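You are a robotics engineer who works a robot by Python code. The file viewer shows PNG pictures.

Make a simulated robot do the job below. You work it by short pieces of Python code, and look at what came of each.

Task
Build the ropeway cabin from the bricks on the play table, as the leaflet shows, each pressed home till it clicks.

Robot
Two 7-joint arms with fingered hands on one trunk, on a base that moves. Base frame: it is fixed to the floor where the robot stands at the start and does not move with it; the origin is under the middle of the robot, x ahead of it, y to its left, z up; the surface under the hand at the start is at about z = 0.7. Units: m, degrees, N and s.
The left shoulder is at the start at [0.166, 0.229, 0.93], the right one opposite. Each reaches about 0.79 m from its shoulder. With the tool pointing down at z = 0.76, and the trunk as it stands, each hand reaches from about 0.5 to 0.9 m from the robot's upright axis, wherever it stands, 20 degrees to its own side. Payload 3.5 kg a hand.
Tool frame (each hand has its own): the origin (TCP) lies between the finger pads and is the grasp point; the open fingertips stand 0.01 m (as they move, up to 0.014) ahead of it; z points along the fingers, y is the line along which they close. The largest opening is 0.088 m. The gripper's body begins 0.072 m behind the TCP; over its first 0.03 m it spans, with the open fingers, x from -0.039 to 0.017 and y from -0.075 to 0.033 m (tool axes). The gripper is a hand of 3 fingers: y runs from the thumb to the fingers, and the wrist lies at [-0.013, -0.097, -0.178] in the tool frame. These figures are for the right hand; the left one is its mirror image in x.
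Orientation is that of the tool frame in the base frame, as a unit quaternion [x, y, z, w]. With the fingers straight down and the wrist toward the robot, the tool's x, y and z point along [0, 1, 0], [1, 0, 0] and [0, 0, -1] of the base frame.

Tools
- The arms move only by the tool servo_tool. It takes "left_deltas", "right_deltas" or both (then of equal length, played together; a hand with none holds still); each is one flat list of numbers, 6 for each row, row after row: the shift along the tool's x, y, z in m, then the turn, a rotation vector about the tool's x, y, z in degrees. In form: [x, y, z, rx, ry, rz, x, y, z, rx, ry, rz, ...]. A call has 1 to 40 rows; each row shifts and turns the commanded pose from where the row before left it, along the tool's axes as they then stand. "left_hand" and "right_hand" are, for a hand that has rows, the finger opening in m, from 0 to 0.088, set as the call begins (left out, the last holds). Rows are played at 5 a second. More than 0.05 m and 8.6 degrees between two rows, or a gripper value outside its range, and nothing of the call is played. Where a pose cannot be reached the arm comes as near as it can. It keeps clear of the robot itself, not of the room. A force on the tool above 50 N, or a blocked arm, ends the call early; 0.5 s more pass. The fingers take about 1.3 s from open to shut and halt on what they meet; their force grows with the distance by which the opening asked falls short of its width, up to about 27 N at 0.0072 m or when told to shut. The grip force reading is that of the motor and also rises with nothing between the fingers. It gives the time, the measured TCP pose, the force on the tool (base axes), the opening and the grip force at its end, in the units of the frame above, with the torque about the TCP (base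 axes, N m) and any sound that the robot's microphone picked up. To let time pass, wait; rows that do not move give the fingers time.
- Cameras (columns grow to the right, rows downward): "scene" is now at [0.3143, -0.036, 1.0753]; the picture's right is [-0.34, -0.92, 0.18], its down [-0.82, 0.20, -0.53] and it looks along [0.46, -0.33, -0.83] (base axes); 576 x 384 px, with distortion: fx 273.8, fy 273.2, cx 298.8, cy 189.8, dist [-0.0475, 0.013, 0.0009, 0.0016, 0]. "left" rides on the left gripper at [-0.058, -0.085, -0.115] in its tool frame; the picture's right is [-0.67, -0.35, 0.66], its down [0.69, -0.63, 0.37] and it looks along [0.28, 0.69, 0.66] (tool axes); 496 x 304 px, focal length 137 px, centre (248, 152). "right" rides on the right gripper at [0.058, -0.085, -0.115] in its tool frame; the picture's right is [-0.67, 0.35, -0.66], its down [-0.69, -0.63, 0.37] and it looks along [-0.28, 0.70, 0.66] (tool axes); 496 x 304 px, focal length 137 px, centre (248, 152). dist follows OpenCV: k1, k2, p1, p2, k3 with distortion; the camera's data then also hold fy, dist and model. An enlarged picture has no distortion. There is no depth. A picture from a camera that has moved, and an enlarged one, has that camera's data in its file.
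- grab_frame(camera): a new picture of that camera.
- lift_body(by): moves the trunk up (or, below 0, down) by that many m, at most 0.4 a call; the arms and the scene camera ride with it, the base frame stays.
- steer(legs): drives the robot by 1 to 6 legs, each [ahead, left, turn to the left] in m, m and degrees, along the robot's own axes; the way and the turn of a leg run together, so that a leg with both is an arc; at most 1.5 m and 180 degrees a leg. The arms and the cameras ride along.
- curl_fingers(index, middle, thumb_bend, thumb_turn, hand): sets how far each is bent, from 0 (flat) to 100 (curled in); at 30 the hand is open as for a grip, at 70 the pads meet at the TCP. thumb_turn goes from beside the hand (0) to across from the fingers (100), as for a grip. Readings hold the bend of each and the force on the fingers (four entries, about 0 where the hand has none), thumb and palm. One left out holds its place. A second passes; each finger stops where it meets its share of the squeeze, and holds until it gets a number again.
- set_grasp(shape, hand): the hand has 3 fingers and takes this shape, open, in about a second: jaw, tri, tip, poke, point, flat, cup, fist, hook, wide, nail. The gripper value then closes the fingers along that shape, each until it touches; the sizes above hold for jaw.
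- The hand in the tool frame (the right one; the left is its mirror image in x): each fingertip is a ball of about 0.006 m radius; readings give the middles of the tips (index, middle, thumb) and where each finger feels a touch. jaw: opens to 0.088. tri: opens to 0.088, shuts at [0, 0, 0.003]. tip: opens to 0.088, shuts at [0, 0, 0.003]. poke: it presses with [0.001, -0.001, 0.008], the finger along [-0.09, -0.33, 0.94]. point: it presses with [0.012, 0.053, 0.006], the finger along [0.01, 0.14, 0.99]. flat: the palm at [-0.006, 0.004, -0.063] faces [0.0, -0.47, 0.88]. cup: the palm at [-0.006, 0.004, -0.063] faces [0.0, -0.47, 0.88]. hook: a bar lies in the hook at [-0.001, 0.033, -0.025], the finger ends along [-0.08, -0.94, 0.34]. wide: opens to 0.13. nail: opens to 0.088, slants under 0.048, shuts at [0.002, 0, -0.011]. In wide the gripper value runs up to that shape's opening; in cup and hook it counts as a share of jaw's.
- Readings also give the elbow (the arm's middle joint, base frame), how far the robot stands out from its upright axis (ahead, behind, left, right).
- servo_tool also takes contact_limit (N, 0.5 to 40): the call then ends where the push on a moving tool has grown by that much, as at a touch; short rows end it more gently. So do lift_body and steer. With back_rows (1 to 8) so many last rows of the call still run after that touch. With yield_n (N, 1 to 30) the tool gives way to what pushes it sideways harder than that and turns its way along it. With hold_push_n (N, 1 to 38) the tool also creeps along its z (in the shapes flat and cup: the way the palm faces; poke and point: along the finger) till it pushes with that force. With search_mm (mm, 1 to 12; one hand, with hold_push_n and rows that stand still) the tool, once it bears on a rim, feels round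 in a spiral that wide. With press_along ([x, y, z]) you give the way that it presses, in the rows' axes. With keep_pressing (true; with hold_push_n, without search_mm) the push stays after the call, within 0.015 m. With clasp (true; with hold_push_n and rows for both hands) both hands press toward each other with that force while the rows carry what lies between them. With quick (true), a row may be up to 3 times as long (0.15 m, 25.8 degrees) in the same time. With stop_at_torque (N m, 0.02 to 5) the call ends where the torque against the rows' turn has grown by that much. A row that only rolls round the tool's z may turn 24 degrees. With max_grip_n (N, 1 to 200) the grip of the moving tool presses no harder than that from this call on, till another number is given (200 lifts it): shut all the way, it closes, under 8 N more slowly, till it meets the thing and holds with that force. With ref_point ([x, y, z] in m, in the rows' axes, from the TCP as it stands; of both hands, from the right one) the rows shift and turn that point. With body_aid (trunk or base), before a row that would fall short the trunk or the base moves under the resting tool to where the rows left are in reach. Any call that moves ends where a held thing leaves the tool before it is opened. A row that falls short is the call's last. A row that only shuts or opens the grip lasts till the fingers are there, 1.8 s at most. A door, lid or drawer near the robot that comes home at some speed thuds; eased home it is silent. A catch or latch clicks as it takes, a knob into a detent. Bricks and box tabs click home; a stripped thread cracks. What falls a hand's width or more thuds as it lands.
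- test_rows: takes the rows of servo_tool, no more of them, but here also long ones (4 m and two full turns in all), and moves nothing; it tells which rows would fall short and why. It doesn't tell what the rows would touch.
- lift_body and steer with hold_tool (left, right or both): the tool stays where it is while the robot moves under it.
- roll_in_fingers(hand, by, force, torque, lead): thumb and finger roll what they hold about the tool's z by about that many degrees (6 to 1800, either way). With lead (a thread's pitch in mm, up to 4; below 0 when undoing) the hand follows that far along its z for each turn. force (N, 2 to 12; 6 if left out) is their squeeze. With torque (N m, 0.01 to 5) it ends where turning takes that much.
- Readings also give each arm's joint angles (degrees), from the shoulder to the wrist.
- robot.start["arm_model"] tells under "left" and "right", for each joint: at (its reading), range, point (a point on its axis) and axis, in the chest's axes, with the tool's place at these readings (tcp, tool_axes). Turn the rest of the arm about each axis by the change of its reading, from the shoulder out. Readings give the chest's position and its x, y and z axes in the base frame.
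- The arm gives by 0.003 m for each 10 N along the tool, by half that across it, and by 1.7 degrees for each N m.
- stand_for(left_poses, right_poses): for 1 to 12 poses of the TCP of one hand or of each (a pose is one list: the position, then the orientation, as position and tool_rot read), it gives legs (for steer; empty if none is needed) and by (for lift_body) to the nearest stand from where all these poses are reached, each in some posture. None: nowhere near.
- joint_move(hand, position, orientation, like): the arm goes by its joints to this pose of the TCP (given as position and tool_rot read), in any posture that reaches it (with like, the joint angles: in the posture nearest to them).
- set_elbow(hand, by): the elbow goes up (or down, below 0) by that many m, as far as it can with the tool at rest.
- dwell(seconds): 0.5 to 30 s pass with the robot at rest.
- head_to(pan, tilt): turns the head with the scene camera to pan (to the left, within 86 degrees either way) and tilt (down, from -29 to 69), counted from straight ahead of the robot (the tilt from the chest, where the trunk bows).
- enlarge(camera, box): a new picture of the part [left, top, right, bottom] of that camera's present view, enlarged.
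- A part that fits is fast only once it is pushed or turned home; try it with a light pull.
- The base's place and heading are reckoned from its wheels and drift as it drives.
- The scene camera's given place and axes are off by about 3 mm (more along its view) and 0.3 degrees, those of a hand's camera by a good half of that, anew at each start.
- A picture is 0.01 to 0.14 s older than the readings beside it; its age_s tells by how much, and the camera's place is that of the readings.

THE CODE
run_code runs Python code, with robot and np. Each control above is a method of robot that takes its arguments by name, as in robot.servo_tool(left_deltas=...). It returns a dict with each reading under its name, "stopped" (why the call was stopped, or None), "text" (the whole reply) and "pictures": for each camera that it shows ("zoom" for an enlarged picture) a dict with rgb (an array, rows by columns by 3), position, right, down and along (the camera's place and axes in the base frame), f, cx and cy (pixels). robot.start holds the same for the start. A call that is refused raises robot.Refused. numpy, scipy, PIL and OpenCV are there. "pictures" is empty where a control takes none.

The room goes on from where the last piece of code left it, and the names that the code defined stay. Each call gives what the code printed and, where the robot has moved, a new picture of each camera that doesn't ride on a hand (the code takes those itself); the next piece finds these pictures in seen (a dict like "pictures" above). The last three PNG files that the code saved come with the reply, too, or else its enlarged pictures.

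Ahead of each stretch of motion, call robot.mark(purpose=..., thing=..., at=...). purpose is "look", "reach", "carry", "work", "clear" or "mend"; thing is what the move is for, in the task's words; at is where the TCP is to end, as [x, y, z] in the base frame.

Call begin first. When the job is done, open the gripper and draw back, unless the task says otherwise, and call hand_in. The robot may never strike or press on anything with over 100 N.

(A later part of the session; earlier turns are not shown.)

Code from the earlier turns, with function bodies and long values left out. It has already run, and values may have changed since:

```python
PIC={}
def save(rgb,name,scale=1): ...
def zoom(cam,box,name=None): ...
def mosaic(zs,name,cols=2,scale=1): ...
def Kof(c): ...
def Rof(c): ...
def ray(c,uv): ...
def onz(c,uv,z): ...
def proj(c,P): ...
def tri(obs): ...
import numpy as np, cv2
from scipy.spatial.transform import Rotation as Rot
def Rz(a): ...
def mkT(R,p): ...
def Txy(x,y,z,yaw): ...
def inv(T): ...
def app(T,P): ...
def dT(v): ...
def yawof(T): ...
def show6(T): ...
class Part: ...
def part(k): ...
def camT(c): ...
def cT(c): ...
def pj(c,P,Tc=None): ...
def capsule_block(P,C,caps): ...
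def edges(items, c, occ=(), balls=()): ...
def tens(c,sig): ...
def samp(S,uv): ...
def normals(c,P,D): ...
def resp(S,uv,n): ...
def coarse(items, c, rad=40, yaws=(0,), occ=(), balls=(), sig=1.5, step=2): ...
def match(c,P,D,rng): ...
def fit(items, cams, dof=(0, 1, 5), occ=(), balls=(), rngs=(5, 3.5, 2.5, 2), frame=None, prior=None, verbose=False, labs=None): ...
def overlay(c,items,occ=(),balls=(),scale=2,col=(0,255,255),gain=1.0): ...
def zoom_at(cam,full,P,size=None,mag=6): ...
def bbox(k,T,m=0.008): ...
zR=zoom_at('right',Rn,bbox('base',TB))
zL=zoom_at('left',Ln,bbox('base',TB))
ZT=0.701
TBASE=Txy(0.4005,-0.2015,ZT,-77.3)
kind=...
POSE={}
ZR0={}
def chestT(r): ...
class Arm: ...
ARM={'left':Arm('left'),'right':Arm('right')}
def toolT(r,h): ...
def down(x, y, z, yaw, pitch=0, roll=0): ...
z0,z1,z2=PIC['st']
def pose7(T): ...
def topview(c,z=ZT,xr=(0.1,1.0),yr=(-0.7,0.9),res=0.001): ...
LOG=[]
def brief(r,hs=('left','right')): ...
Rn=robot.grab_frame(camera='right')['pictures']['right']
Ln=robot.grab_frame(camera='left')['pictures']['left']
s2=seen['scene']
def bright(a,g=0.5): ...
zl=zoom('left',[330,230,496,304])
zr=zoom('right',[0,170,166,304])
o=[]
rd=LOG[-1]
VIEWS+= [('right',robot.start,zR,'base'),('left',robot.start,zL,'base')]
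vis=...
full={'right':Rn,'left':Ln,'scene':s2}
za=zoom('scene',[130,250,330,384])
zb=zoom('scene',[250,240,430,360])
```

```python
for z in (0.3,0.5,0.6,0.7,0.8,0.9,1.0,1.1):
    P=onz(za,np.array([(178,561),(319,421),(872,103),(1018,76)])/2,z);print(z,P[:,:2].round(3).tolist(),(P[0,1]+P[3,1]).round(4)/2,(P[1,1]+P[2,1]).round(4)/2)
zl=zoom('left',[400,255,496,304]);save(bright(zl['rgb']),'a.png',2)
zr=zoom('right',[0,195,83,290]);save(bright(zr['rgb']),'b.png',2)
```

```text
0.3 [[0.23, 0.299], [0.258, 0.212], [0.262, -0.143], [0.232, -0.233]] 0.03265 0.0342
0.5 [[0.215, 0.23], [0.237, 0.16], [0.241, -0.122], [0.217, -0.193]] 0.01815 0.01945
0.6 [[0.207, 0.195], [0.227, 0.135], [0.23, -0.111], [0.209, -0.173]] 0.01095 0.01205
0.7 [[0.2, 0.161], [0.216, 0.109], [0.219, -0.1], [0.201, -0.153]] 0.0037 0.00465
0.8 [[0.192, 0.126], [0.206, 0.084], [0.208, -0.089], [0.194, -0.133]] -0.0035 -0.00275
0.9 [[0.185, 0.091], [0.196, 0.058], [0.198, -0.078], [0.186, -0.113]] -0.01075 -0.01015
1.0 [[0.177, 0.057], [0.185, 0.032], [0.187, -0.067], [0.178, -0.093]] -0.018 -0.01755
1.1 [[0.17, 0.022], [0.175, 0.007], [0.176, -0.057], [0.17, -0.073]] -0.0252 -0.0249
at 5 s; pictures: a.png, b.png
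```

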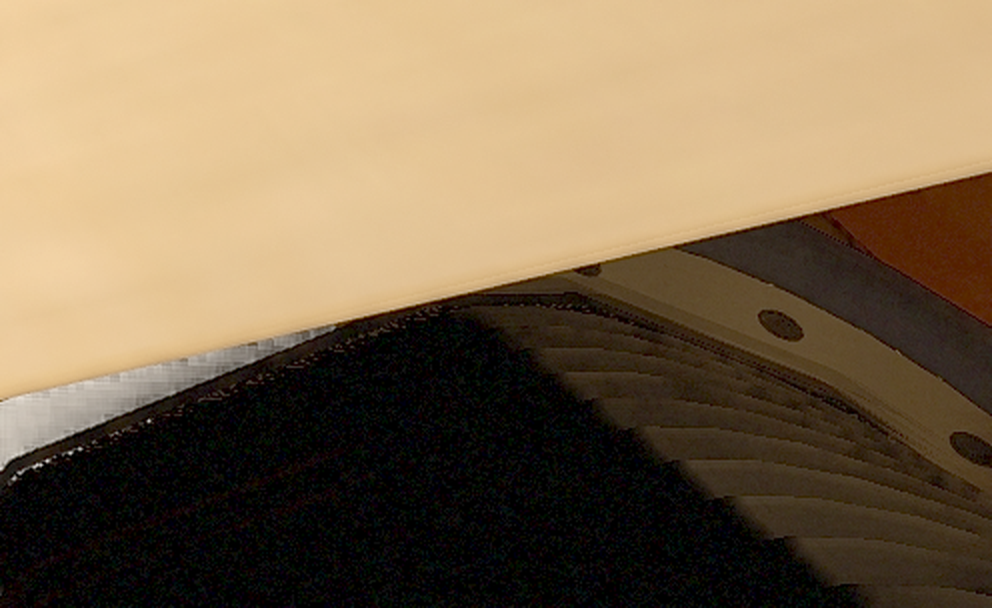

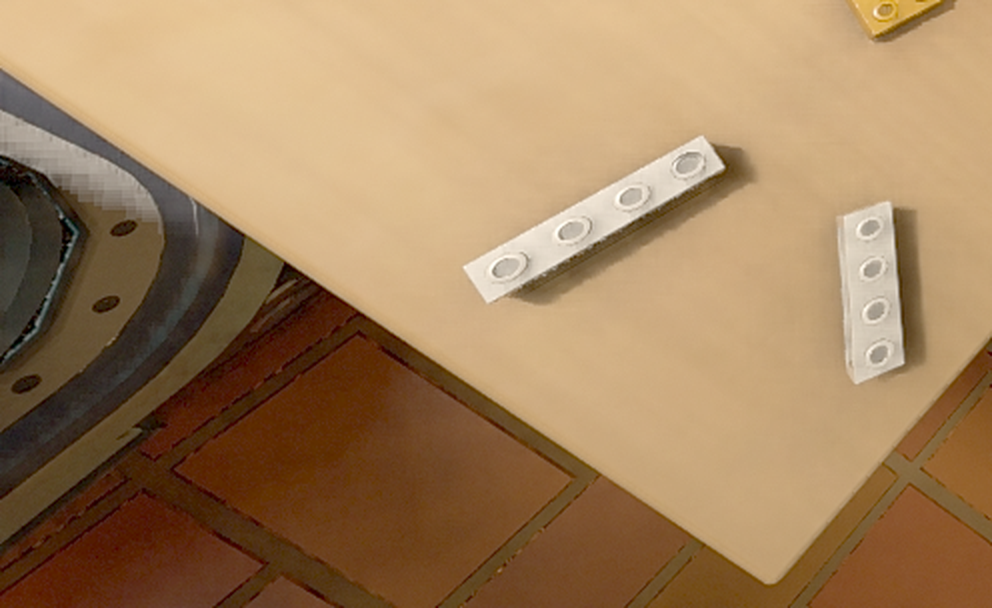

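```python
# wrist housing radius from its outline in the hand camera
Tt=toolT(LOG[-1],'right');a0=app(Tt,[-0.013,-0.064,-0.134]);ad=Tt[:3,:3]@[0,0.6,0.8]
for uv in [(980,268),(880,289),(800,310),(760,345),(700,470)]:
    v=ray(Rn,np.array(uv)/2)[0];n=np.cross(v,ad);n/=np.linalg.norm(n);w=Rn['position']-a0
    tt=np.linalg.lstsq(np.c_[ad,-v],w,rcond=None)[0];print(uv,round(abs(w@n),3),tt.round(3))
kin2=r'''
def bfk(arm,q,CR,Cp):
    N=len(q);R=CR.copy();t=Cp.copy();P=np.zeros((N,7,3));A=np.zeros((N,7,3));d=np.radians(q-arm.q0);I=np.eye(3)
    for i in range(7):
        P[:,i]=R@arm.pt[i]+t;A[:,i]=R@arm.ax[i]
        R=R@(I+np.sin(d[:,i])[:,None,None]*arm.K[i]+(1-np.cos(d[:,i]))[:,None,None]*arm.K2[i]);t=P[:,i]-R@arm.pt[i]
    return R@arm.T0[:3,:3],R@arm.T0[:3,3]+t,P,A
def bik(arm,TR_,Tp,CR,Cp,q,it=30,margin=4):
    q=q.copy();lo=arm.rng[:,0]+margin;hi=arm.rng[:,1]-margin;err=np.ones(len(q));idx=np.arange(len(q))
    for k in range(it):
        R,p,P,A=bfk(arm,q[idx],CR[idx],Cp[idx])
        E=TR_[idx]@R.transpose(0,2,1)
        w=0.5*np.c_[E[:,2,1]-E[:,1,2],E[:,0,2]-E[:,2,0],E[:,1,0]-E[:,0,1]];sn=np.linalg.norm(w,axis=1)+1e-12
        w*=(np.arctan2(sn,(np.trace(E,axis1=1,axis2=2)-1)/2)/sn)[:,None]
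        e=np.c_[Tp[idx]-p,0.2*w];er=np.linalg.norm(e,axis=1);err[idx]=er
        m=er>7e-4
        if k>=14: m&=er<0.12
        idx=idx[m];e=e[m];P=P[m];A=A[m];p=p[m];er=er[m]
        if len(idx)==0:break
        J=np.concatenate([np.cross(A,p[:,None]-P),0.2*A],axis=2).transpose(0,2,1)
        g=(J.transpose(0,2,1)@e[...,None])[...,0]
        J=J*(~(((q[idx]<=lo+1e-6)&(g<0))|((q[idx]>=hi-1e-6)&(g>0))))[:,None,:]
        dq=(J.transpose(0,2,1)@np.linalg.solve(J@J.transpose(0,2,1)+(2e-5+0.02*np.minimum(er,0.3)**2)[:,None,None]*np.eye(6),e[...,None]))[...,0]
        dq*=np.minimum(1,0.7/np.abs(dq).max(1))[:,None]
        q[idx]=np.clip(q[idx]+np.degrees(dq),lo,hi)
    return q,err
TA=-6.4;TN=np.array([np.cos(np.radians(TA)),np.sin(np.radians(TA)),0]);TM=np.array([-TN[1],TN[0],0]);TO=np.array([0.228,-0.477,0])
def st_(P): P=np.asarray(P)-TO;return np.stack([P@TN,P@TM,P[...,2]],-1)
def xy_(s,t): return (TO+TN*s+TM*t)[:2]
def leafdist(P):
    S=st_(P);a=S[...,[0,2]];V=np.array([[0.105,0.70],[0.298,0.70],[0.262,0.972],[0.248,0.972]])
    d=np.full(a.shape[:-1],9.);ins=np.ones(a.shape[:-1],bool)
    for i in range(4):
        A,B=V[i],V[(i+1)%4];e=B-A;t=np.clip(((a-A)@e)/(e@e),0,1);d=np.minimum(d,np.linalg.norm(a-A-t[...,None]*e,axis=-1))
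        ins&=(e[0]*(a[...,1]-A[1])-e[1]*(a[...,0]-A[0]))>0
    d[ins]=0;dt=np.maximum(np.maximum(0.395-S[...,1],S[...,1]-0.825),0)
    return np.hypot(d,dt)
def chest_at(x,y,hd,l):
    p=np.radians(max(0,27.8-105.3*l));Ry=np.array([[np.cos(p),0,np.sin(p)],[0,1,0],[-np.sin(p),0,np.cos(p)]])
    return Txy(x,y,0,hd)@mkT(Ry,[-0.026+0.297*np.sin(p),0,0.6529+l+0.297*np.cos(p)])
HS=np.array([[0,0.03,-0.005,.012],[0,-0.03,-0.005,.012],[0,0.035,-0.04,.022],[0,-0.035,-0.04,.02],[-0.008,0.005,-0.08,.034],[-0.011,-0.035,-0.095,.042],[0.058,-0.085,-0.115,.025],[-0.013,-0.064,-0.134,.048],[-0.013,-0.097,-0.178,.052]])
def spheres(h,R,p,P):
    hs=HS.copy()
    if h=='left':hs[:,0]*=-1
    S=[p[:,None]+hs[:,:3]@R.transpose(0,2,1)];r=[hs[:,3]]
    for i,j,r0,r1,n in ((5,4,.05,.05,5),(4,3,.05,.06,2),(3,1,.06,.06,5)):
        f=np.linspace(0,1,n+1)[1:];S.append(P[:,i,None]*(1-f)[None,:,None]+P[:,j,None]*f[None,:,None]);r.append(r0+(r1-r0)*f)
    return np.concatenate(S,1),np.concatenate(r)
def clearance(h,R,p,P,CR,Cp):
    S,r=spheres(h,R,p,P)
    leaf=(leafdist(S)-r).min(1);T=st_(S)
    wall=(0.64-T[...,0]-r)[:,2:].min(1)
    tab=np.where((T[...,0]>-r)&(T[...,1]>-r),T[...,2]-ZT-r,1)[:,4:].min(1)
    L=np.einsum('nkj,nji->nki',S[:,:17]-Cp[:,None],CR)
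    tor=(np.linalg.norm(np.maximum(np.abs(L-[0,0,-0.11])-[0.06,0.10,0.16],0),axis=2)-0.06-r[:17]).min(1)
    hd=(np.linalg.norm(L-[0.04,0,0.22],axis=2)-0.115-r[:17]).min(1)
    return leaf,np.minimum(wall,tab),np.minimum(tor,hd)
OUT=np.array([(0.202,0.09),(0.187,0.14),(0.15,0.172),(0.09,0.185),(-0.15,0.185),(-0.2,0.12)]);OUT=np.vstack([OUT,OUT*[1,-1]])
def ext(phi): return (OUT@[np.cos(np.radians(phi)),-np.sin(np.radians(phi))]).max()
RS=np.random.RandomState(1)
def solve_many(h,Ts,Cs,nseed=8):
    # every pose for every chest; best clearance and posture
    arm=ARM[h];Ts=np.array(Ts);Cs=np.array(Cs);nT,nC=len(Ts),len(Cs)
    it_,ic=np.meshgrid(np.arange(nT),np.arange(nC),indexing='ij');it_=it_.ravel();ic=ic.ravel()
    sg=1 if h=='right' else -1
    W=Ts[it_,:3,:3]@[-0.013*sg,-0.097,-0.178]+Ts[it_,:3,3];Sh=Cs[ic,:3,:3]@[0.04,-0.232*sg,0.02]+Cs[ic,:3,3]
    d=np.linalg.norm(W-Sh,axis=1);ok=np.where((d<0.62)&(d>0.15))[0]
    best=np.full(nT*nC,-1.);bq=np.zeros((nT*nC,7))
    for s in range(nseed):
        if len(ok)==0:break
        q=arm.rng[:,0]+(arm.rng[:,1]-arm.rng[:,0])*(0.12+0.76*RS.rand(len(ok),7))
        CR=Cs[ic[ok],:3,:3];Cp=Cs[ic[ok],:3,3]
        q,e=bik(arm,Ts[it_[ok],:3,:3],Ts[it_[ok],:3,3],CR,Cp,q)
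        R,p,P,A=bfk(arm,q,CR,Cp);a,b,c=clearance(h,R,p,P,CR,Cp)
        sc=np.where((e<1e-3)&(c>0.0)&(b>0.01),a,-1);m=sc>best[ok];best[ok[m]]=sc[m];bq[ok[m]]=q[m]
    return best.reshape(nT,nC),bq.reshape(nT,nC,7)
'''
open('kin2.py','w').write(kin2);exec(kin2)
print(st_(np.array([[0.379,-0.092,0.703],[0.427,0.326,0.703],[0.523,-0.11,0.971],[0.571,0.303,0.971],[0.565,-0.113,0.7]])).round(3))
import time
STANDS=[(phi,t,l) for phi in range(-90,91,15) for t in np.arange(0.0,1.01,0.1) for l in (0,0.06,0.12,0.18,0.24)]
def standC(phi,t,l,m=0.025): x,y=xy_(-ext(phi)-m,t);return chest_at(x,y,TA+phi,l)
Cs=[standC(*s) for s in STANDS]
t0=time.time()
T=POSE['red24B'];res={}
for h in ('left','right'):
    sc,q=solve_many(h,[down(T[0,3],T[1,3],0.712,yawof(T)+d) for d in (0,180)],Cs,nseed=12)
    for j in range(2):
        o=np.argsort(-sc[j])[:8];print(h,j,[(STANDS[i][0],round(STANDS[i][1],2),STANDS[i][2],round(sc[j,i],3)) for i in o])
print(time.time()-t0)
```

```text
(980, 268) 0.029 [0.016 0.069]
(880, 289) 0.026 [0.023 0.072]
(800, 310) 0.022 [0.032 0.076]
(760, 345) 0.014 [0.038 0.081]
(700, 470) 0.016 [0.041 0.081]
[[0.107 0.399 0.703]
 [0.108 0.82  0.703]
 [0.252 0.398 0.971]
 [0.254 0.813 0.971]
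 [0.294 0.399 0.7  ]]
left 0 [(-90, np.float64(0.7), 0.24, np.float64(0.097)), (-90, np.float64(0.7), 0.18, np.float64(0.097)), (-90, np.float64(0.6), 0.18, np.float64(0.097)), (-90, np.float64(0.6), 0.24, np.float64(0.096)), (-90, np.float64(0.8), 0.18, np.float64(0.096)), (-90, np.float64(0.8), 0.24, np.float64(0.094)), (-75, np.float64(0.7), 0.18, np.float64(0.091)), (-90, np.float64(0.5), 0.18, np.float64(0.089))]
left 1 [(-90, np.float64(0.0), 0, np.float64(-1.0)), (-90, np.float64(0.0), 0.06, np.float64(-1.0)), (-90, np.float64(0.0), 0.12, np.float64(-1.0)), (-90, np.float64(0.0), 0.18, np.float64(-1.0)), (-90, np.float64(0.0), 0.24, np.float64(-1.0)), (-90, np.float64(0.1), 0, np.float64(-1.0)), (-90, np.float64(0.1), 0.06, np.float64(-1.0)), (-90, np.float64(0.1), 0.12, np.float64(-1.0))]
right 0 [(90, np.float64(0.6), 0.24, np.float64(0.103)), (90, np.float64(0.5), 0.18, np.float64(0.102)), (90, np.float64(0.6), 0.18, np.float64(0.099)), (90, np.float64(0.5), 0.24, np.float64(0.099)), (90, np.float64(0.7), 0.18, np.float64(0.098)), (75, np.float64(0.6), 0.18, np.float64(0.097)), (90, np.float64(0.4), 0.18, np.float64(0.095)), (75, np.float64(0.7), 0.18, np.float64(0.092))]
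right 1 [(-90, np.float64(0.0), 0, np.float64(-1.0)), (-90, np.float64(0.0), 0.06, np.float64(-1.0)), (-90, np.float64(0.0), 0.12, np.float64(-1.0)), (-90, np.float64(0.0), 0.18, np.float64(-1.0)), (-90, np.float64(0.0), 0.24, np.float64(-1.0)), (-90, np.float64(0.1), 0, np.float64(-1.0)), (-90, np.float64(0.1), 0.06, np.float64(-1.0)), (-90, np.float64(0.1), 0.12, np.float64(-1.0))]
2.2319653034210205
at 5 s; pictures: none, as the robot has not moved
```

```python
HS[7,3]=0.036;HS[8,3]=0.042;HS[5,3]=0.038
def spheres(h,R,p,P):
    hs=HS.copy()
    if h=='left':hs[:,0]*=-1
    S=[p[:,None]+hs[:,:3]@R.transpose(0,2,1)];r=[hs[:,3]]
    for i,j,r0,r1,n in ((5,4,.04,.045,5),(4,3,.045,.055,2),(3,1,.055,.055,5)):
        f=np.linspace(0,1,n+1)[1:];S.append(P[:,i,None]*(1-f)[None,:,None]+P[:,j,None]*f[None,:,None]);r.append(r0+(r1-r0)*f)
    return np.concatenate(S,1),np.concatenate(r)
opts={'dark26A':(0,180,90,270),'dark26B':(0,180,90,270),'yelA':(0,90,180,270),'yelB':(0,90,180,270),'red24A':(0,180),'red24B':(0,180),
'win1':(0,90,180,270),'win2':(0,90,180,270),'win3':(0,90,180,270),'win4':(0,90,180,270),'red26A':(0,180,90,270),'red26B':(0,180,90,270),'blue':(0,90,180,270),
'slopeA':(0,180),'slopeB':(0,180),'greyA':(0,90,180,270),'greyB':(0,90,180,270),'black':(0,90,180,270),'tileA':(0,90,180,270),'tileB':(0,90,180,270)}
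TL_=[];Ts=[]
for n,ds in opts.items():
    for d in ds:
        T=POSE[n];TL_.append((n,d));Ts.append(down(T[0,3],T[1,3],ZT+max(0.009,part(kind[n]).h-0.008),yawof(T)+d))
for n,z in (('placeLo',0.715),('placeMid',0.78),('placeHi',0.86)):
    for y in (12.7,102.7,192.7,-77.3): TL_.append((n,y));Ts.append(down(0.4005,-0.2015,z,y))
STANDS=[(phi,round(float(t),2),l) for phi in range(-90,91,15) for t in np.arange(0.0,0.91,0.1) for l in (0,0.06,0.12,0.18,0.24)]
Cs=[standC(*s) for s in STANDS]
t0=time.time();SC={}
SC['right']=solve_many('right',Ts,Cs,nseed=8);print(time.time()-t0)
```

```text
<string>:24: RuntimeWarning: divide by zero encountered in divide
35.33597803115845
at 5 s; pictures: none, as the robot has not moved
```

```python
SC['left']=solve_many('left',Ts,Cs,nseed=8)
def cover(h,i,th=0.035):
    sc=SC[h][0][:,i];d={}
    for (n,o),s in zip(TL_,sc):
        if s>th:d.setdefault(n,[]).append(o)
    return d
def canplace(d):
    return all(n in d and (12.7 in d[n] or 192.7 in d[n]) for n in ('placeLo','placeMid','placeHi'))
for h in SC:
    L=[]
    for i,s in enumerate(STANDS):
        d=cover(h,i);L.append((sum(n in d for n in opts),canplace(d),s,[n for n in opts if n not in d],[d.get(n) for n in ('placeLo','placeMid','placeHi')]))
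    L.sort(key=lambda a:(-a[1],-a[0]))
    for a in L[:10]:print(h,a)
L=[]
for i,s in enumerate(STANDS):
    got={}
    for h in SC:
        d=cover(h,i)
        if canplace(d):
            for n in opts:
                if n in d:got[n]=got.get(n,'')+h[0]
    L.append((len(got),s,[n for n in opts if n not in got],''.join(sorted(set(''.join(got.values()))))))
L.sort(key=lambda a:-a[0])
for a in L[:12]:print(a)
```

```text
right (18, True, (75, 0.4, 0.18), ['dark26B', 'blue'], [[12.7, 102.7], [12.7, 102.7], [102.7, 192.7]])
right (18, True, (90, 0.4, 0.18), ['win4', 'blue'], [[12.7], [12.7, 102.7], [102.7, 192.7]])
right (17, True, (75, 0.5, 0.18), ['win4', 'blue', 'greyA'], [[12.7, 102.7], [12.7, 102.7], [12.7, 102.7, 192.7]])
right (16, True, (45, 0.6, 0.12), ['yelB', 'win4', 'blue', 'greyA'], [[12.7, 102.7], [12.7, 102.7], [12.7, 102.7, 192.7]])
right (16, True, (60, 0.5, 0.18), ['dark26B', 'win4', 'blue', 'greyA'], [[12.7, 102.7], [12.7, 102.7], [102.7, 192.7]])
right (16, True, (60, 0.6, 0.18), ['win4', 'blue', 'greyA', 'tileB'], [[12.7, 102.7], [12.7, 102.7], [12.7, 102.7, 192.7]])
right (16, True, (75, 0.4, 0.24), ['dark26B', 'red24B', 'win4', 'blue'], [[12.7, 102.7], [12.7, 102.7], [102.7, 192.7]])
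right (16, True, (75, 0.5, 0.06), ['red24A', 'win4', 'blue', 'greyA'], [[12.7, 102.7], [12.7, 102.7], [192.7]])
right (16, True, (90, 0.5, 0.24), ['win4', 'blue', 'greyA', 'tileB'], [[12.7, 102.7], [12.7, 102.7], [102.7, 192.7]])
right (15, True, (45, 0.5, 0.18), ['dark26B', 'red24B', 'win4', 'blue', 'greyA'], [[12.7, 102.7], [12.7, 102.7], [102.7, 192.7]])
left (16, True, (-90, 0.7, 0.06), ['win4', 'blue', 'greyA', 'tileB'], [[12.7, 102.7], [12.7, 102.7], [12.7, 102.7]])
left (16, True, (-60, 0.5, 0.12), ['red24A', 'win4', 'blue', 'greyA'], [[12.7], [12.7, 102.7], [12.7]])
left (15, True, (-90, 0.7, 0.12), ['win4', 'blue', 'greyA', 'black', 'tileB'], [[12.7, 102.7], [12.7, 102.7, -77.3], [12.7, 102.7, -77.3]])
left (15, True, (-90, 0.7, 0.18), ['win4', 'blue', 'greyA', 'black', 'tileB'], [[12.7, 102.7], [12.7, 102.7, -77.3], [12.7, 102.7, -77.3]])
left (15, True, (-75, 0.6, 0.18), ['win4', 'blue', 'greyA', 'black', 'tileB'], [[12.7, 102.7], [12.7, 102.7, -77.3], [12.7, 102.7]])
left (15, True, (-60, 0.5, 0.18), ['win4', 'blue', 'greyA', 'black', 'tileB'], [[12.7], [12.7, -77.3], [12.7, 102.7, -77.3]])
left (14, True, (-90, 0.7, 0), ['dark26B', 'red24A', 'win4', 'red26B', 'blue', 'greyA'], [[12.7, 102.7], [12.7, 102.7], [12.7, 102.7]])
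left (14, True, (-75, 0.5, 0.24), ['dark26A', 'win4', 'blue', 'greyA', 'black', 'tileB'], [[12.7, 102.7], [12.7, 102.7, -77.3], [12.7, 102.7]])
left (13, True, (-90, 0.1, 0.06), ['dark26B', 'red24B', 'win2', 'red26B', 'blue', 'slopeB', 'greyB'], [[12.7, 102.7], [12.7, 102.7, -77.3], [12.7, 102.7]])
left (13, True, (-90, 0.1, 0.24), ['dark26B', 'yelB', 'red24B', 'red26B', 'blue', 'slopeB', 'greyB'], [[12.7, 102.7], [12.7, 102.7, -77.3], [12.7, 102.7, -77.3]])
(18, (75, 0.4, 0.18), ['dark26B', 'blue'], 'r')
(18, (90, 0.4, 0.18), ['win4', 'blue'], 'r')
(17, (75, 0.5, 0.18), ['win4', 'blue', 'greyA'], 'r')
(16, (-90, 0.7, 0.06), ['win4', 'blue', 'greyA', 'tileB'], 'l')
(16, (-60, 0.5, 0.12), ['red24A', 'win4', 'blue', 'greyA'], 'lr')
(16, (45, 0.6, 0.12), ['yelB', 'win4', 'blue', 'greyA'], 'r')
(16, (60, 0.5, 0.18), ['dark26B', 'win4', 'blue', 'greyA'], 'r')
(16, (60, 0.6, 0.18), ['win4', 'blue', 'greyA', 'tileB'], 'r')
(16, (75, 0.4, 0.24), ['dark26B', 'red24B', 'win4', 'blue'], 'r')
(16, (75, 0.5, 0.06), ['red24A', 'win4', 'blue', 'greyA'], 'r')
(16, (90, 0.5, 0.24), ['win4', 'blue', 'greyA', 'tileB'], 'r')
(15, (-90, 0.7, 0.12), ['win4', 'blue', 'greyA', 'black', 'tileB'], 'l')
at 5 s; pictures: none, as the robot has not moved
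```

```python
def rows_from(T0,Ts_):
    out=[];T=T0
    for Tn in Ts_:
        D=inv(T)@Tn;out+=list(D[:3,3])+list(Rot.from_matrix(D[:3,:3]).as_rotvec(degrees=True));T=Tn
    return [float(v) for v in out]
cur=LOG[-1];T0=toolT(cur,'right')
r=robot.test_rows(right_deltas=rows_from(T0,[down(0.40,-0.3,0.9,12),down(0.40,-0.2,0.72,12)]));print(r)
r=robot.test_rows(right_deltas=rows_from(T0,[down(0.40,-0.3,0.9,12),down(0.40,-0.2,0.72,12),down(0.40,-0.2,0.72,102),down(0.40,-0.2,0.72,192),down(0.8,-0.2,0.72,12)]));print(r)
for h in ('right',):
  for s in [(75,0.4,0.18),(60,0.4,0.18),(45,0.3,0.18),(45,0.4,0.12),(30,0.3,0.12),(30,0.4,0.18),(15,0.3,0.12)]:
    i=STANDS.index(s);print(s)
    d={}
    for (n,o),c in zip(TL_,SC[h][0][:,i]):
        if c>0.0:d.setdefault(n,[]).append('%d:%d'%((o+(yawof(POSE[n]) if n in POSE else 0)+180)%360-180,c*1000))
    print('   ',{k:' '.join(v) for k,v in d.items()})
```

```text
{'stopped': None, 'text': 'every row is in reach\nright fingertips at the last pose, as now bent (base frame): [[0.444, -0.185, 0.719], [0.448, -0.199, 0.718], [0.349, -0.211, 0.72]]', 'every row is in reach': '', 'right fingertips at the last pose, as now bent (base frame)': [[0.444, -0.185, 0.719], [0.448, -0.199, 0.718], [0.349, -0.211, 0.72]], 'pictures': {}}
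{'stopped': None, 'text': 'right hand would fall short: row 5 (row 5: the arm is stretched; short by 0.055 m and 24.0 degrees; the last pose is in reach with the trunk moved by -0.15 m; with body_aid the robot looks for a place from which the rows are in reach)\nright fingertips at the last pose, as now bent (base frame): [[0.845, -0.186, 0.718], [0.848, -0.199, 0.717], [0.749, -0.211, 0.72]]', 'right hand would fall short': 'row 5 (row 5: the arm is stretched; short by 0.055 m and 24.0 degrees; the last pose is in reach with the trunk moved by -0.15 m; with body_aid the robot looks for a place from which the rows are in reach)', 'right fingertips at the last pose, as now bent (base frame)': [[0.845, -0.186, 0.718], [0.848, -0.199, 0.717], [0.749, -0.211, 0.72]], 'pictures': {}}
(75, 0.4, 0.18)
    {'dark26A': '7:41 -172:100 97:89 -82:37', 'dark26B': '70:1 160:8', 'yelA': '69:180 159:199 -110:85 -20:155', 'yelB': '8:43 98:96 -171:13 -81:82', 'red24A': '9:117', 'red24B': '30:76', 'win1': '160:215 -109:156 -19:94 70:196', 'win2': '49:150 139:232 -130:175', 'win3': '103:64 -166:45 -76:29', 'win4': '-49:98', 'red26A': '6:174 -173:155 96:182 -83:129', 'red26B': '174:40 -95:39 84:41', 'blue': '91:0 -178:4 -88:10', 'slopeA': '-52:163 127:200', 'slopeB': '28:102', 'greyA': '4:133', 'greyB': '16:88 -73:10', 'black': '-105:94 -15:178', 'tileA': '66:93 156:105 -113:19 -23:42', 'tileB': '13:195 -76:191', 'placeLo': '12:68 102:47 -167:15', 'placeMid': '12:68 102:55 -167:17', 'placeHi': '102:77 -167:48'}
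(60, 0.4, 0.18)
    {'dark26A': '7:41 -172:100 97:89 -82:37', 'dark26B': '70:1', 'yelA': '69:186 159:199 -110:106 -20:155', 'yelB': '98:84', 'red24A': '9:115', 'win1': '160:214 -109:156 -19:221 70:201', 'win2': '49:271 139:268 -130:92 -40:246', 'win3': '103:64 -166:45 -76:29', 'win4': '-49:159', 'red26A': '6:192 -173:178 96:206 -83:129', 'red26B': '-95:6 84:40', 'blue': '91:0 -178:4 -88:10', 'slopeA': '-52:173 127:234', 'slopeB': '28:86', 'greyA': '4:158', 'greyB': '16:61', 'black': '-105:122 -15:178', 'tileA': '66:93 156:105 -113:19 -23:42', 'tileB': '13:226 -76:224', 'placeLo': '12:68 102:47 -167:16', 'placeMid': '102:55 -167:17', 'placeHi': '102:77 -167:48'}
(45, 0.3, 0.18)
    {'dark26A': '7:41 -172:100 97:89 -82:38', 'yelA': '69:186 159:199 -110:106 -20:155', 'yelB': '8:29', 'red24A': '9:129', 'win1': '160:215 70:201', 'win2': '49:287 139:301 -130:220', 'win3': '103:64 -76:12', 'win4': '-49:257', 'red26A': '6:192 -173:221 96:206 -83:129', 'blue': '91:0', 'slopeA': '-52:174 127:253', 'greyA': '4:218', 'black': '-105:132 -15:178 74:242', 'tileA': '66:93 156:105 -113:19 -23:42', 'tileB': '13:294 -76:238', 'placeLo': '12:68 102:47 -167:16', 'placeMid': '102:55 -167:17 -77:10', 'placeHi': '102:77 -167:48 -77:47'}
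(45, 0.4, 0.12)
    {'dark26A': '7:41 -172:100 97:89 -82:38', 'dark26B': '70:1', 'yelA': '69:187 159:199 -110:106', 'yelB': '8:38 98:104 -81:47', 'red24A': '9:129', 'win1': '160:215 70:201', 'win2': '49:261 139:261 -130:220 -40:227', 'win3': '103:64 -166:45 -76:25', 'win4': '-49:186', 'red26A': '6:192 -173:207 96:206 -83:129', 'red26B': '84:40', 'blue': '91:0 -178:4 -88:10', 'slopeA': '-52:174 127:248', 'slopeB': '28:97', 'greyA': '4:165', 'greyB': '16:41', 'black': '-105:148 -15:178 74:169', 'tileA': '66:93 156:105 -113:19 -23:42', 'tileB': '13:252 -76:213', 'placeLo': '102:47 -167:15', 'placeMid': '102:55 -167:17', 'placeHi': '-167:48'}
(30, 0.3, 0.12)
    {'dark26A': '7:41 -172:100 97:89 -82:37', 'yelA': '69:187 159:199 -110:106', 'yelB': '8:29', 'red24A': '9:135', 'win1': '160:215', 'win2': '49:287 139:301', 'win3': '103:64 -76:10', 'win4': '-49:295', 'red26A': '6:192 -173:221 96:206 -83:129', 'blue': '91:0', 'slopeA': '-52:174 127:253', 'greyA': '4:218', 'black': '-105:180 -15:178 74:255', 'tileA': '66:93 156:105 -113:19 -23:42', 'tileB': '13:294 103:273 -76:238', 'placeLo': '102:47 -167:15', 'placeMid': '102:55 -167:17 -77:10', 'placeHi': '102:77 -167:48 -77:47'}
(30, 0.4, 0.18)
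    {'dark26A': '7:42 97:89 -82:35', 'yelA': '69:186 159:200 -110:106 -20:155', 'yelB': '8:18', 'red24A': '9:83', 'win1': '160:215 -109:156 70:201', 'win2': '49:287 139:301 -130:220 -40:246', 'win3': '103:64', 'red26A': '6:192 -173:192 96:206 -83:129', 'blue': '91:0', 'slopeA': '-52:174 127:253', 'black': '-15:178', 'tileA': '66:93 156:105 -113:19 -23:42', 'tileB': '13:294 -76:238', 'placeLo': '12:68 102:47 -167:16', 'placeMid': '102:55 -167:17 -77:10', 'placeHi': '102:77 -167:48'}
(15, 0.3, 0.12)
    {'dark26A': '7:41 97:89 -82:34', 'yelA': '69:187 159:199 -110:106', 'yelB': '8:1', 'win1': '160:215 -109:156', 'win2': '139:301 -130:220', 'win3': '103:64', 'win4': '-49:275', 'red26A': '6:192 -173:221 96:206 -83:129', 'blue': '91:0', 'slopeA': '-52:174 127:253', 'greyA': '4:218', 'black': '-15:178 74:255', 'tileA': '66:93 156:105 -113:19 -23:42', 'tileB': '13:294 -76:238', 'placeLo': '12:68 102:47 -167:16', 'placeMid': '102:55 -167:17 -77:10', 'placeHi': '102:77 -167:48 -77:47'}
at 5 s; pictures: scene
```

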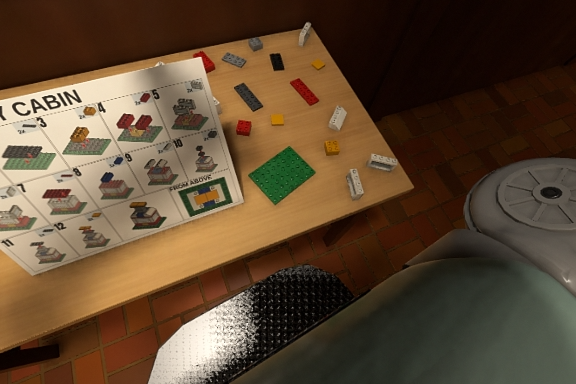

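```python
def onplane(c,uv,n,d):
    v=ray(c,uv);p=np.asarray(c['position']);return p+v*((d-p@n)/(v@n))[:,None]
P=onplane(z0,np.array([(458,296),(428,236),(322,58),(170,312)])/2,TM,TM@TO+0.482);print(st_(P).round(3))
zq=zoom('right',[60,50,140,150]);save(bright(zq['rgb']),'a.png',2)
```

```text
[[0.284 0.482 0.703]
 [0.275 0.482 0.739]
 [0.252 0.482 0.817]
 [0.187 0.482 0.703]]
at 5 s; pictures: a.png
```

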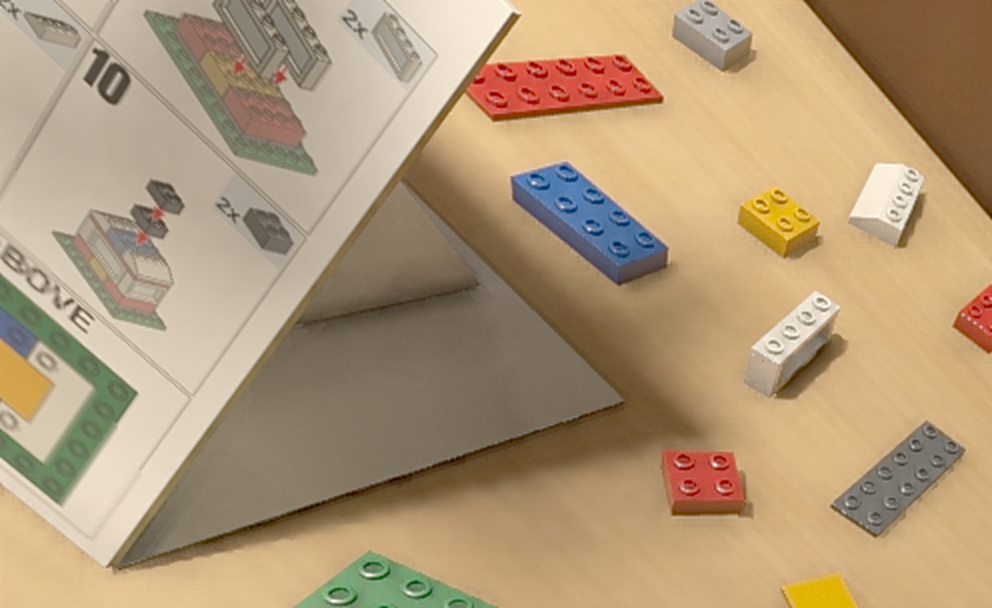

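```python
def polyd(a,V):
    d=np.full(a.shape[:-1],9.);ins=np.ones(a.shape[:-1],bool)
    for i in range(len(V)):
        A,B=V[i],V[(i+1)%len(V)];e=B-A;t=np.clip(((a-A)@e)/(e@e),0,1);d=np.minimum(d,np.linalg.norm(a-A-t[...,None]*e,axis=-1))
        ins&=(e[0]*(a[...,1]-A[1])-e[1]*(a[...,0]-A[0]))>0
    d[ins]=0;return d
def leafdist(P):
    S=st_(P);a=S[...,[0,2]];t=S[...,1]
    d1=np.hypot(polyd(a,np.array([[0.105,0.70],[0.113,0.70],[0.259,0.97],[0.251,0.973]])),np.maximum(np.maximum(0.396-t,t-0.822),0))
    d2=np.hypot(polyd(a,np.array([[0.107,0.70],[0.288,0.70],[0.228,0.92]])),np.maximum(np.maximum(0.478-t,t-0.745),0))
    return np.minimum(d1,d2)
ST2=[(phi,t,l) for phi in (60,75,90) for t in (0.25,0.35,0.45,0.55,0.65) for l in (0.15,0.2,0.25)]
Cs2=[standC(*s,m=0.028) for s in ST2]
sc2,q2=solve_many('right',Ts,Cs2,nseed=40)
def rep(sc,i):
    d={}
    for (n,o),c in zip(TL_,sc[:,i]):
        if c>0.015:d.setdefault(n,[]).append('%d:%d'%((o+(yawof(POSE[n]) if n in POSE else 0)+180)%360-180,c*1000))
    return d
show=['dark26B','red24B','greyB','red26B','blue','yelB','slopeB','win4','greyA','win1','placeLo','placeMid','placeHi']
for i,s in enumerate(ST2):
    d=rep(sc2,i);print(s,' | '.join('%s %s'%(k,','.join(d.get(k,['-']))) for k in show))
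```

```text
91:49,-178:20,-88:16 | yelB 8:48,98:75,-81:49 | slopeB 28:86 | win4 - | greyA 4:162 | win1 160:216,-109:157,-19:222,70:202 | placeLo 12:73,102:48,-167:17 | placeMid 12:69,102:56,-167:18 | placeHi 102:79,-167:49
(75, 0.45, 0.15) dark26B 70:27,-109:55,160:50 | red24B 30:90 | greyB 16:94,-73:67 | red26B 174:66,-5:19,-95:67,84:65 | blue 91:49,-178:20,-88:32 | yelB 8:50,98:84,-171:46,-81:85 | slopeB 28:98 | win4 - | greyA 4:78 | win1 160:216,-109:87,-19:160,70:144 | placeLo 12:73,102:48,-167:17 | placeMid 12:69,102:56,-167:18 | placeHi 102:79,-167:48
(75, 0.45, 0.2) dark26B 70:27,-109:32,160:27 | red24B 30:84 | greyB 16:91,-73:32 | red26B 174:49,-5:19,-95:61,84:65 | blue 91:49,-178:20,-88:31 | yelB 8:52,98:93,-81:84 | slopeB 28:105 | win4 - | greyA - | win1 160:216,-109:157,-19:199,70:200 | placeLo 12:73,102:48,-167:17 | placeMid 12:69,102:56,-167:18 | placeHi 102:79,-167:48
(75, 0.45, 0.25) dark26B 70:27 | red24B 30:35 | greyB 16:78 | red26B -95:39,84:65 | blue 91:49,-178:20,-88:26 | yelB 8:51,98:72,-81:75 | slopeB 28:91 | win4 - | greyA - | win1 160:216,-109:147,-19:206,70:202 | placeLo 12:73,102:48,-167:17 | placeMid 12:69,102:56,-167:18 | placeHi 12:75,102:79,-167:48
(75, 0.55, 0.15) dark26B 70:27,-109:69,160:51 | red24B 30:101 | greyB 16:92,106:16,-73:88 | red26B 174:69,-95:72,84:65 | blue 91:49,-178:20,-88:27 | yelB 8:50,98:68,-171:46,-81:84 | slopeB 28:88 | win4 - | greyA - | win1 160:216,-109:109,-19:126,70:202 | placeLo 12:73,102:48,-167:17 | placeMid 12:69,102:56 | placeHi 12:75,102:79,-167:48
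(75, 0.55, 0.2) dark26B 70:27,-109:64,160:50 | red24B 30:100 | greyB 16:95,-73:86 | red26B 174:69,-5:15,-95:70,84:65 | blue 91:48,-178:20,-88:29 | yelB 8:52,98:75,-171:20,-81:86 | slopeB 28:94 | win4 - | greyA - | win1 160:216,-109:111,-19:160,70:202 | placeLo 12:73,102:48,-167:17 | placeMid 12:69,102:56,-167:18 | placeHi 12:76,102:79,-167:48
(75, 0.55, 0.25) dark26B 70:27,-109:42 | red24B 30:82 | greyB 16:88,-73:33 | red26B -95:61,84:65 | blue 91:48,-178:20,-88:27 | yelB 8:51,98:41,-81:81 | slopeB 28:81 | win4 - | greyA - | win1 160:201,-109:157,-19:209,70:202 | placeLo 12:73,102:48,-167:17 | placeMid 12:69,102:56,-167:18 | placeHi 12:75,102:79,-167:49,-77:49
(75, 0.65, 0.15) dark26B 70:27,-109:73,160:50 | red24B 30:103 | greyB 16:93,-73:98 | red26B 174:69,-95:70,84:65 | blue 91:49,-178:20,-88:26 | yelB 8:50,98:22,-171:21,-81:83 | slopeB 28:61 | win4 - | greyA - | win1 160:186,-109:122,-19:217 | placeLo 12:72,102:48,-167:17 | placeMid 12:69,102:56 | placeHi 12:75,102:79,-167:48,-77:49
(75, 0.65, 0.2) dark26B 70:27,-109:72,160:50 | red24B 30:103 | greyB 16:94,-73:103 | red26B 174:69,-5:15,-95:73,84:65 | blue 91:48,-178:20,-88:29 | yelB 8:50,-81:85 | slopeB 28:62 | win4 - | greyA - | win1 160:195,-109:157,-19:222 | placeLo 12:73,102:48,-167:17 | placeMid 12:69,102:56,-167:18 | placeHi 12:75,102:79,-167:48,-77:49
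(75, 0.65, 0.25) dark26B 70:27,-109:64,160:50 | red24B 30:92 | greyB 16:88,-73:81 | red26B 174:40,-95:67,84:65 | blue 91:48,-178:20,-88:27 | yelB 8:43,-81:81 | slopeB 28:30 | win4 - | greyA - | win1 160:202,-109:157,-19:222 | placeLo 12:73,102:48,-167:17 | placeMid 12:69,102:56,-167:18 | placeHi 12:75,102:79,-167:48,-77:49
(90, 0.25, 0.15) dark26B 70:27 | red24B 30:54 | greyB 16:83 | red26B -5:26,-95:40,84:65 | blue 91:49,-178:20,-88:36 | yelB 8:60,98:120,-171:16,-81:80 | slopeB 28:117 | win4 -49:190 | greyA 4:186 | win1 160:169,70:194 | placeLo 102:48,-167:17 | placeMid 102:56 | placeHi -
(90, 0.25, 0.2) dark26B 70:27 | red24B - | greyB 16:75 | red26B -5:21,84:65 | blue 91:49,-178:20,-88:30 | yelB 8:58,98:127,-81:74 | slopeB 28:118 | win4 -49:223 | greyA 4:205 | win1 160:216,-109:131,70:202 | placeLo 12:73,102:48,-167:17 | placeMid 102:56,-167:18 | placeHi -167:48
(90, 0.25, 0.25) dark26B 70:27 | red24B - | greyB 16:25 | red26B 84:65 | blue 91:48,-178:20,-88:18 | yelB 8:56,98:111,-81:50 | slopeB 28:108 | win4 -49:242 | greyA 4:222 | win1 160:216,-109:157,70:202 | placeLo 12:73,102:48,-167:18 | placeMid 12:69,102:56,-167:18 | placeHi 102:79,-167:49
(90, 0.35, 0.15) dark26B 70:27,-109:45,160:50 | red24B 30:86 | greyB 16:95,-73:58 | red26B 174:62,-5:22,-95:69,84:65 | blue 91:49,-178:20,-88:36 | yelB 8:54,98:93,-171:50,-81:88 | slopeB 28:105 | win4 -49:111 | greyA 4:122 | win1 160:126,-109:84,-19:155,70:142 | placeLo 12:73,102:48,-167:17 | placeMid 102:56,-167:18 | placeHi 102:79
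(90, 0.35, 0.2) dark26B 70:27 | red24B 30:84 | greyB 16:95 | red26B 174:48,-5:23,-95:61,84:65 | blue 91:48,-178:20,-88:35 | yelB 8:57,98:106,-171:38,-81:88 | slopeB 28:114 | win4 -49:127 | greyA 4:141 | win1 160:168,-109:157,-19:200,70:188 | placeLo 12:73,102:48,-167:17 | placeMid 12:69,102:56,-167:18 | placeHi 102:79,-167:48
(90, 0.35, 0.25) dark26B 70:27 | red24B 30:41 | greyB 16:86 | red26B -5:20,-95:39,84:65 | blue 91:49,-178:20,-88:31 | yelB 8:57,98:106,-81:80 | slopeB 28:110 | win4 - | greyA 4:143 | win1 160:213,-109:157,-19:222,70:202 | placeLo 12:73,102:48,-167:17 | placeMid 12:69,102:56,-167:18 | placeHi 102:79,-167:49
(90, 0.45, 0.15) dark26B 70:27,-109:71,160:50 | red24B 30:97 | greyB 16:98,106:32,-73:87 | red26B 174:70,-5:15,-95:74,84:65 | blue 91:48,-178:20,-88:31 | yelB 8:55,98:85,-171:57,-81:88 | slopeB 28:100 | win4 - | greyA - | win1 160:82,-109:80,-19:112,70:104 | placeLo 12:73,102:48,-167:17 | placeMid 12:69,102:56 | placeHi 12:75,102:79,-167:48
(90, 0.45, 0.2) dark26B 70:27,-109:64,160:50 | red24B 30:106 | greyB 16:101,-73:87 | red26B 174:69,-5:21,-95:74,84:65 | blue 91:49,-178:20,-88:33 | yelB 8:57,98:98,-171:61,-81:91 | slopeB 28:108 | win4 - | greyA - | win1 160:128,-109:122,-19:151,70:149 | placeLo 12:73,102:48,-167:17 | placeMid 12:69,102:56 | placeHi 12:75,102:79,-167:48
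(90, 0.45, 0.25) dark26B 70:27,-109:42,160:37 | red24B 30:96 | greyB 16:98,-73:48 | red26B 174:55,-5:20,-95:68,84:65 | blue 91:48,-178:20,-88:33 | yelB 8:57,98:97,-81:89 | slopeB 28:110 | win4 - | greyA - | win1 160:171,-109:151,-19:189,70:186 | placeLo 12:73,102:48,-167:17 | placeMid 12:69,102:56,-167:18 | placeHi 12:75,102:79,-167:48
(90, 0.55, 0.15) dark26B 70:27,-109:73,160:50 | red24B 30:104 | greyB 16:98,106:20,-73:99 | red26B 174:69,-5:17,-95:74,84:65 | blue 91:49,-178:20,-88:30 | yelB 8:56,98:59,-171:47,-81:88 | slopeB 28:83 | win4 - | greyA - | win1 160:188,-109:47,-19:92,70:191 | placeLo 12:47,102:48,-167:17 | placeMid 12:57,102:56 | placeHi 12:75,102:79,-167:48,-77:49
(90, 0.55, 0.2) dark26B 70:27,-109:73,160:51 | red24B 30:111 | greyB 16:101,-73:110 | red26B 174:69,-5:20,-95:78,84:65 | blue 91:48,-178:20,-88:33 | yelB 8:58,98:72,-171:52,-81:92 | slopeB 28:96 | win4 - | greyA - | win1 160:204,-109:79,-19:120,70:202 | placeLo 12:73,102:48,-167:17 | placeMid 12:69,102:56 | placeHi 12:75,102:79,-167:48,-77:49
(90, 0.55, 0.25) dark26B 70:27,-109:70,160:50 | red24B 30:107 | greyB 16:100,-73:97 | red26B 174:69,-5:20,-95:76,84:65 | blue 91:48,-178:20,-88:33 | yelB 8:57,98:59,-81:91 | slopeB 28:93 | win4 - | greyA - | win1 160:208,-109:112,-19:147,70:202 | placeLo 12:18,102:48,-167:17 | placeMid 12:42,102:56,-167:18 | placeHi 12:75,102:79,-167:48,-77:49
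(90, 0.65, 0.15) dark26B 70:27,-109:73,160:50 | red24B 30:103 | greyB 16:96,-73:103 | red26B 174:69,-5:21,-95:75,84:65 | blue 91:48,-178:20,-88:33 | yelB 8:52,-81:87 | slopeB 28:40 | win4 - | greyA - | win1 -109:51,-19:205 | placeLo 12:53,102:48 | placeMid 12:55,102:56,-167:18 | placeHi 12:66,102:61,-167:48,-77:49
(90, 0.65, 0.2) dark26B 70:27,-109:73,160:50 | red24B 30:110 | greyB 16:99,-73:114 | red26B 174:69,-5:22,-95:78,84:65 | blue 91:49,-178:20,-88:34 | yelB 8:53,-81:90 | slopeB 28:43 | win4 - | greyA - | win1 -109:62,-19:222 | placeLo 12:71,102:48 | placeMid 12:69,102:56,-167:18 | placeHi 12:75,102:79,-167:48,-77:49
(90, 0.65, 0.25) dark26B 70:27,-109:73,160:50 | red24B 30:108 | greyB 16:98,-73:111 | red26B 174:69,-5:20,-95:78,84:65 | blue 91:48,-178:20,-88:33 | yelB 8:51,-81:88 | slopeB - | win4 - | greyA - | win1 -109:91,-19:222 | placeLo 12:73,102:48 | placeMid 12:69,102:56,-167:18 | placeHi 12:75,102:79,-167:48,-77:49
at 5 s; pictures: none, as the robot has not moved
```

```python
mot=r'''
WORLD=np.eye(4)   # odometry frame <- table frame (frame of POSE)
def last(): return LOG[-1]
def ypr(T):
    M=T[:3,:3]@np.array([[0,1,0],[1,0,0],[0,0,-1.]]).T
    y=np.degrees(np.arctan2(M[1,0]-M[0,1],M[0,0]+M[1,1]))
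    for _ in range(3):
        e=Rot.from_matrix(down(0,0,0,y)[:3,:3].T@T[:3,:3]).as_euler('xyz',degrees=True)
        y-=e[2]
    return np.array([y,e[0],e[1]])
def vec(T,near=None):
    v=np.r_[T[:3,3],ypr(T)]
    if near is not None: v[3]=near+(v[3]-near+180)%360-180
    return v
def now(h='right'): return inv(WORLD)@toolT(last(),h)
YAW={'right':0.,'left':0.}
def nowv(h='right'):
    v=vec(now(h),YAW[h]);return v
def mkpath(wps,h='right',smooth=2.0,v0=None):
    # wps: (x,y,z,yaw,pitch,roll[,m per row]) in the table frame
    v=nowv(h) if v0 is None else np.array(v0,float);ts=[0.];vs=[v]
    for w in wps:
        w=list(w)+[0,0][:max(0,6-len(w))];sp=w[6] if len(w)>6 else 0.045;w=np.array(w[:6],float)
        d=w-vs[-1];ts.append(ts[-1]+max(np.linalg.norm(d[:3])/sp,np.linalg.norm(d[3:])/8.0,0.05));vs.append(w)
    ts=np.array(ts);vs=np.array(vs);n=int(np.ceil(ts[-1]+smooth-1e-6));k=(ts[-1]+smooth)/n
    out=[]
    for i in range(1,n+1):
        tt=i*k-np.linspace(0,smooth,21)
        out.append(np.array([np.interp(tt,ts,vs[:,j]).mean() for j in range(6)]))
    return out
def simulate(path,h='right',q=None,C=None,verbose=True):
    arm=ARM[h]
    if C is None: C=inv(WORLD)@chestT(last())
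    if q is None:
        q=np.array(last()[h+'_joint angles']);F=arm.fk(q,C)[0];off=now(h)[:3,3]-F[:3,3]
    else: off=np.zeros(3)
    C=mkT(np.eye(3),off)@C;Q=[];E=[]
    for v in path:
        q,e=arm.ik(down(*v),q,C,margin=2);Q.append(q);E.append(e)
    Q=np.array(Q);n=len(Q);CR=np.repeat(C[None,:3,:3],n,0);Cp=np.repeat(C[None,:3,3],n,0)
    R,p,P,A=bfk(arm,Q,CR,Cp);a,b,c=clearance(h,R,p,P,CR,Cp)
    mar=np.minimum(Q-arm.rng[:,0],arm.rng[:,1]-Q)
    if verbose: print('sim: rows %d ikerr %.4f leaf %.3f@%d table/wall %.3f self %.3f jointmargin %.0f(j%d) q_end %s elbow %s'%(n,max(E),a.min(),a.argmin(),b.min(),c.min(),mar.min(),mar.min(0).argmin()+1,Q[-1].round(0),P[-1,3].round(3)))
    return dict(Q=Q,err=max(E),leaf=a,tab=b,self=c,mar=mar,P=P)
def rows_of(path,h='right'): return rows_from(now(h),[down(*v) for v in path])
def check(path,h='right'):
    s=simulate(path,h);t=robot.test_rows(**{h+'_deltas':rows_of(path[:40] if len(path)<=40 else path[::-2][::-1],h)})['text'].split('\n')[0];print('test:',t)
    s['ok']=t.startswith('every row');return s
def clear_now(h='right'):
    arm=ARM[h];C=inv(WORLD)@chestT(last());q=np.array(last()[h+'_joint angles'])
    C=mkT(np.eye(3),now(h)[:3,3]-arm.fk(q,C)[0][:3,3])@C
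    R,p,P,A=bfk(arm,q[None],C[None,:3,:3],C[None,:3,3]);return [round(float(v[0]),3) for v in clearance(h,R,p,P,C[None,:3,:3],C[None,:3,3])]
BASEKEYS=set(robot.start.keys())
def report(r,h='right'):
    v=nowv(h)
    print('t=%.1f stop=%s | tcp %s ypr %s | F %s M %s | open %.4f grip %s ff %s'%(r['time_s'],r['stopped'],(v[:3]*1000).round(1),v[3:].round(2),r[h+'_ft_force'],r[h+'_moment'],r[h+'_opening'],r[h+'_gripper_force'],r[h+'_finger forces']))
    print('   q',r[h+'_joint angles'],'elbow',r[h+'_elbow'],'clear',clear_now(h),'chest',r['chest position'],'tips',r[h+'_fingertips'])
    for k,x in r.items():
        if k not in BASEKEYS: print('   *',k,':',x)
def did(r,h='right',yaw=None):
    r=dict(r);r.pop('pictures',None);LOG.append(r)
    YAW[h]=vec(now(h),YAW[h] if yaw is None else yaw)[3];report(r,h);return r
def play(path,h='right',opening=None,extra=0,**kw):
    rows=rows_of(path,h)+[0.0]*6*extra
    a={h+'_deltas':rows}
    if opening is not None:a[h+'_hand']=float(opening)
    return did(robot.servo_tool(**a,**kw),h,path[-1][3])
def mark(purpose,thing,at): robot.mark(purpose=purpose,thing=thing,at=[float(x) for x in app(WORLD,np.array(at[:3],float))])
CAL={'right':np.eye(4),'left':np.eye(4),'scene':np.eye(4)}
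def grab(cam='right'):
    c=robot.grab_frame(camera=cam)['pictures'][cam];c['cam']=cam;return c
def shot(cam,full,P,mag=6):
    z=zoom_at(cam,full,app(WORLD,P),mag=mag);z['T0']=camT(z);z['T']=inv(WORLD)@z['T0']@CAL[cam];z['rd']=last();return z
'''
open('mot.py','w').write(mot);exec(mot)
for r_ in LOG: r_.pop('pictures',None)
print(nowv())
T=POSE['dark26A']
hov=(T[0,3],T[1,3]-0.001,0.755,yawof(T),0,0)
p=mkpath([(0.60,-0.27,0.87,yawof(T)),hov]);s=check(p)
print(np.round(p,3))
```

```text
[ 3.95400000e-01 -4.18000000e-01  1.14740000e+00  5.73130881e-05
 -8.10407335e-02  8.10406525e-02]
sim: rows 14 ikerr 0.0001 leaf 0.070@11 table/wall 0.100 self 0.207 jointmargin 12(j2) q_end [ 55.  46. -42.  80.  60. -68.  52.] elbow [ 0.304 -0.4    0.947]
test: every row is in reach
[[ 4.010e-01 -4.140e-01  1.140e+00  2.020e-01 -7.900e-02  7.900e-02]
 [ 4.170e-01 -4.020e-01  1.118e+00  7.690e-01 -7.200e-02  7.200e-02]
 [ 4.400e-01 -3.850e-01  1.086e+00  1.575e+00 -6.300e-02  6.300e-02]
 [ 4.640e-01 -3.690e-01  1.055e+00  2.386e+00 -5.400e-02  5.400e-02]
 [ 4.870e-01 -3.520e-01  1.023e+00  3.197e+00 -4.500e-02  4.500e-02]
 [ 5.100e-01 -3.350e-01  9.920e-01  4.008e+00 -3.600e-02  3.600e-02]
 [ 5.330e-01 -3.180e-01  9.610e-01  4.819e+00 -2.600e-02  2.600e-02]
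 [ 5.560e-01 -3.020e-01  9.290e-01  5.630e+00 -1.700e-02  1.700e-02]
 [ 5.800e-01 -2.850e-01  8.980e-01  6.432e+00 -8.000e-03  8.000e-03]
 [ 6.000e-01 -2.690e-01  8.640e-01  6.976e+00 -2.000e-03  2.000e-03]
 [ 6.170e-01 -2.550e-01  8.280e-01  7.154e+00  0.000e+00  0.000e+00]
 [ 6.320e-01 -2.430e-01  7.910e-01  7.154e+00  0.000e+00  0.000e+00]
 [ 6.430e-01 -2.340e-01  7.640e-01  7.154e+00  0.000e+00  0.000e+00]
 [ 6.470e-01 -2.300e-01  7.550e-01  7.154e+00  0.000e+00  0.000e+00]]
at 5 s; pictures: scene
```

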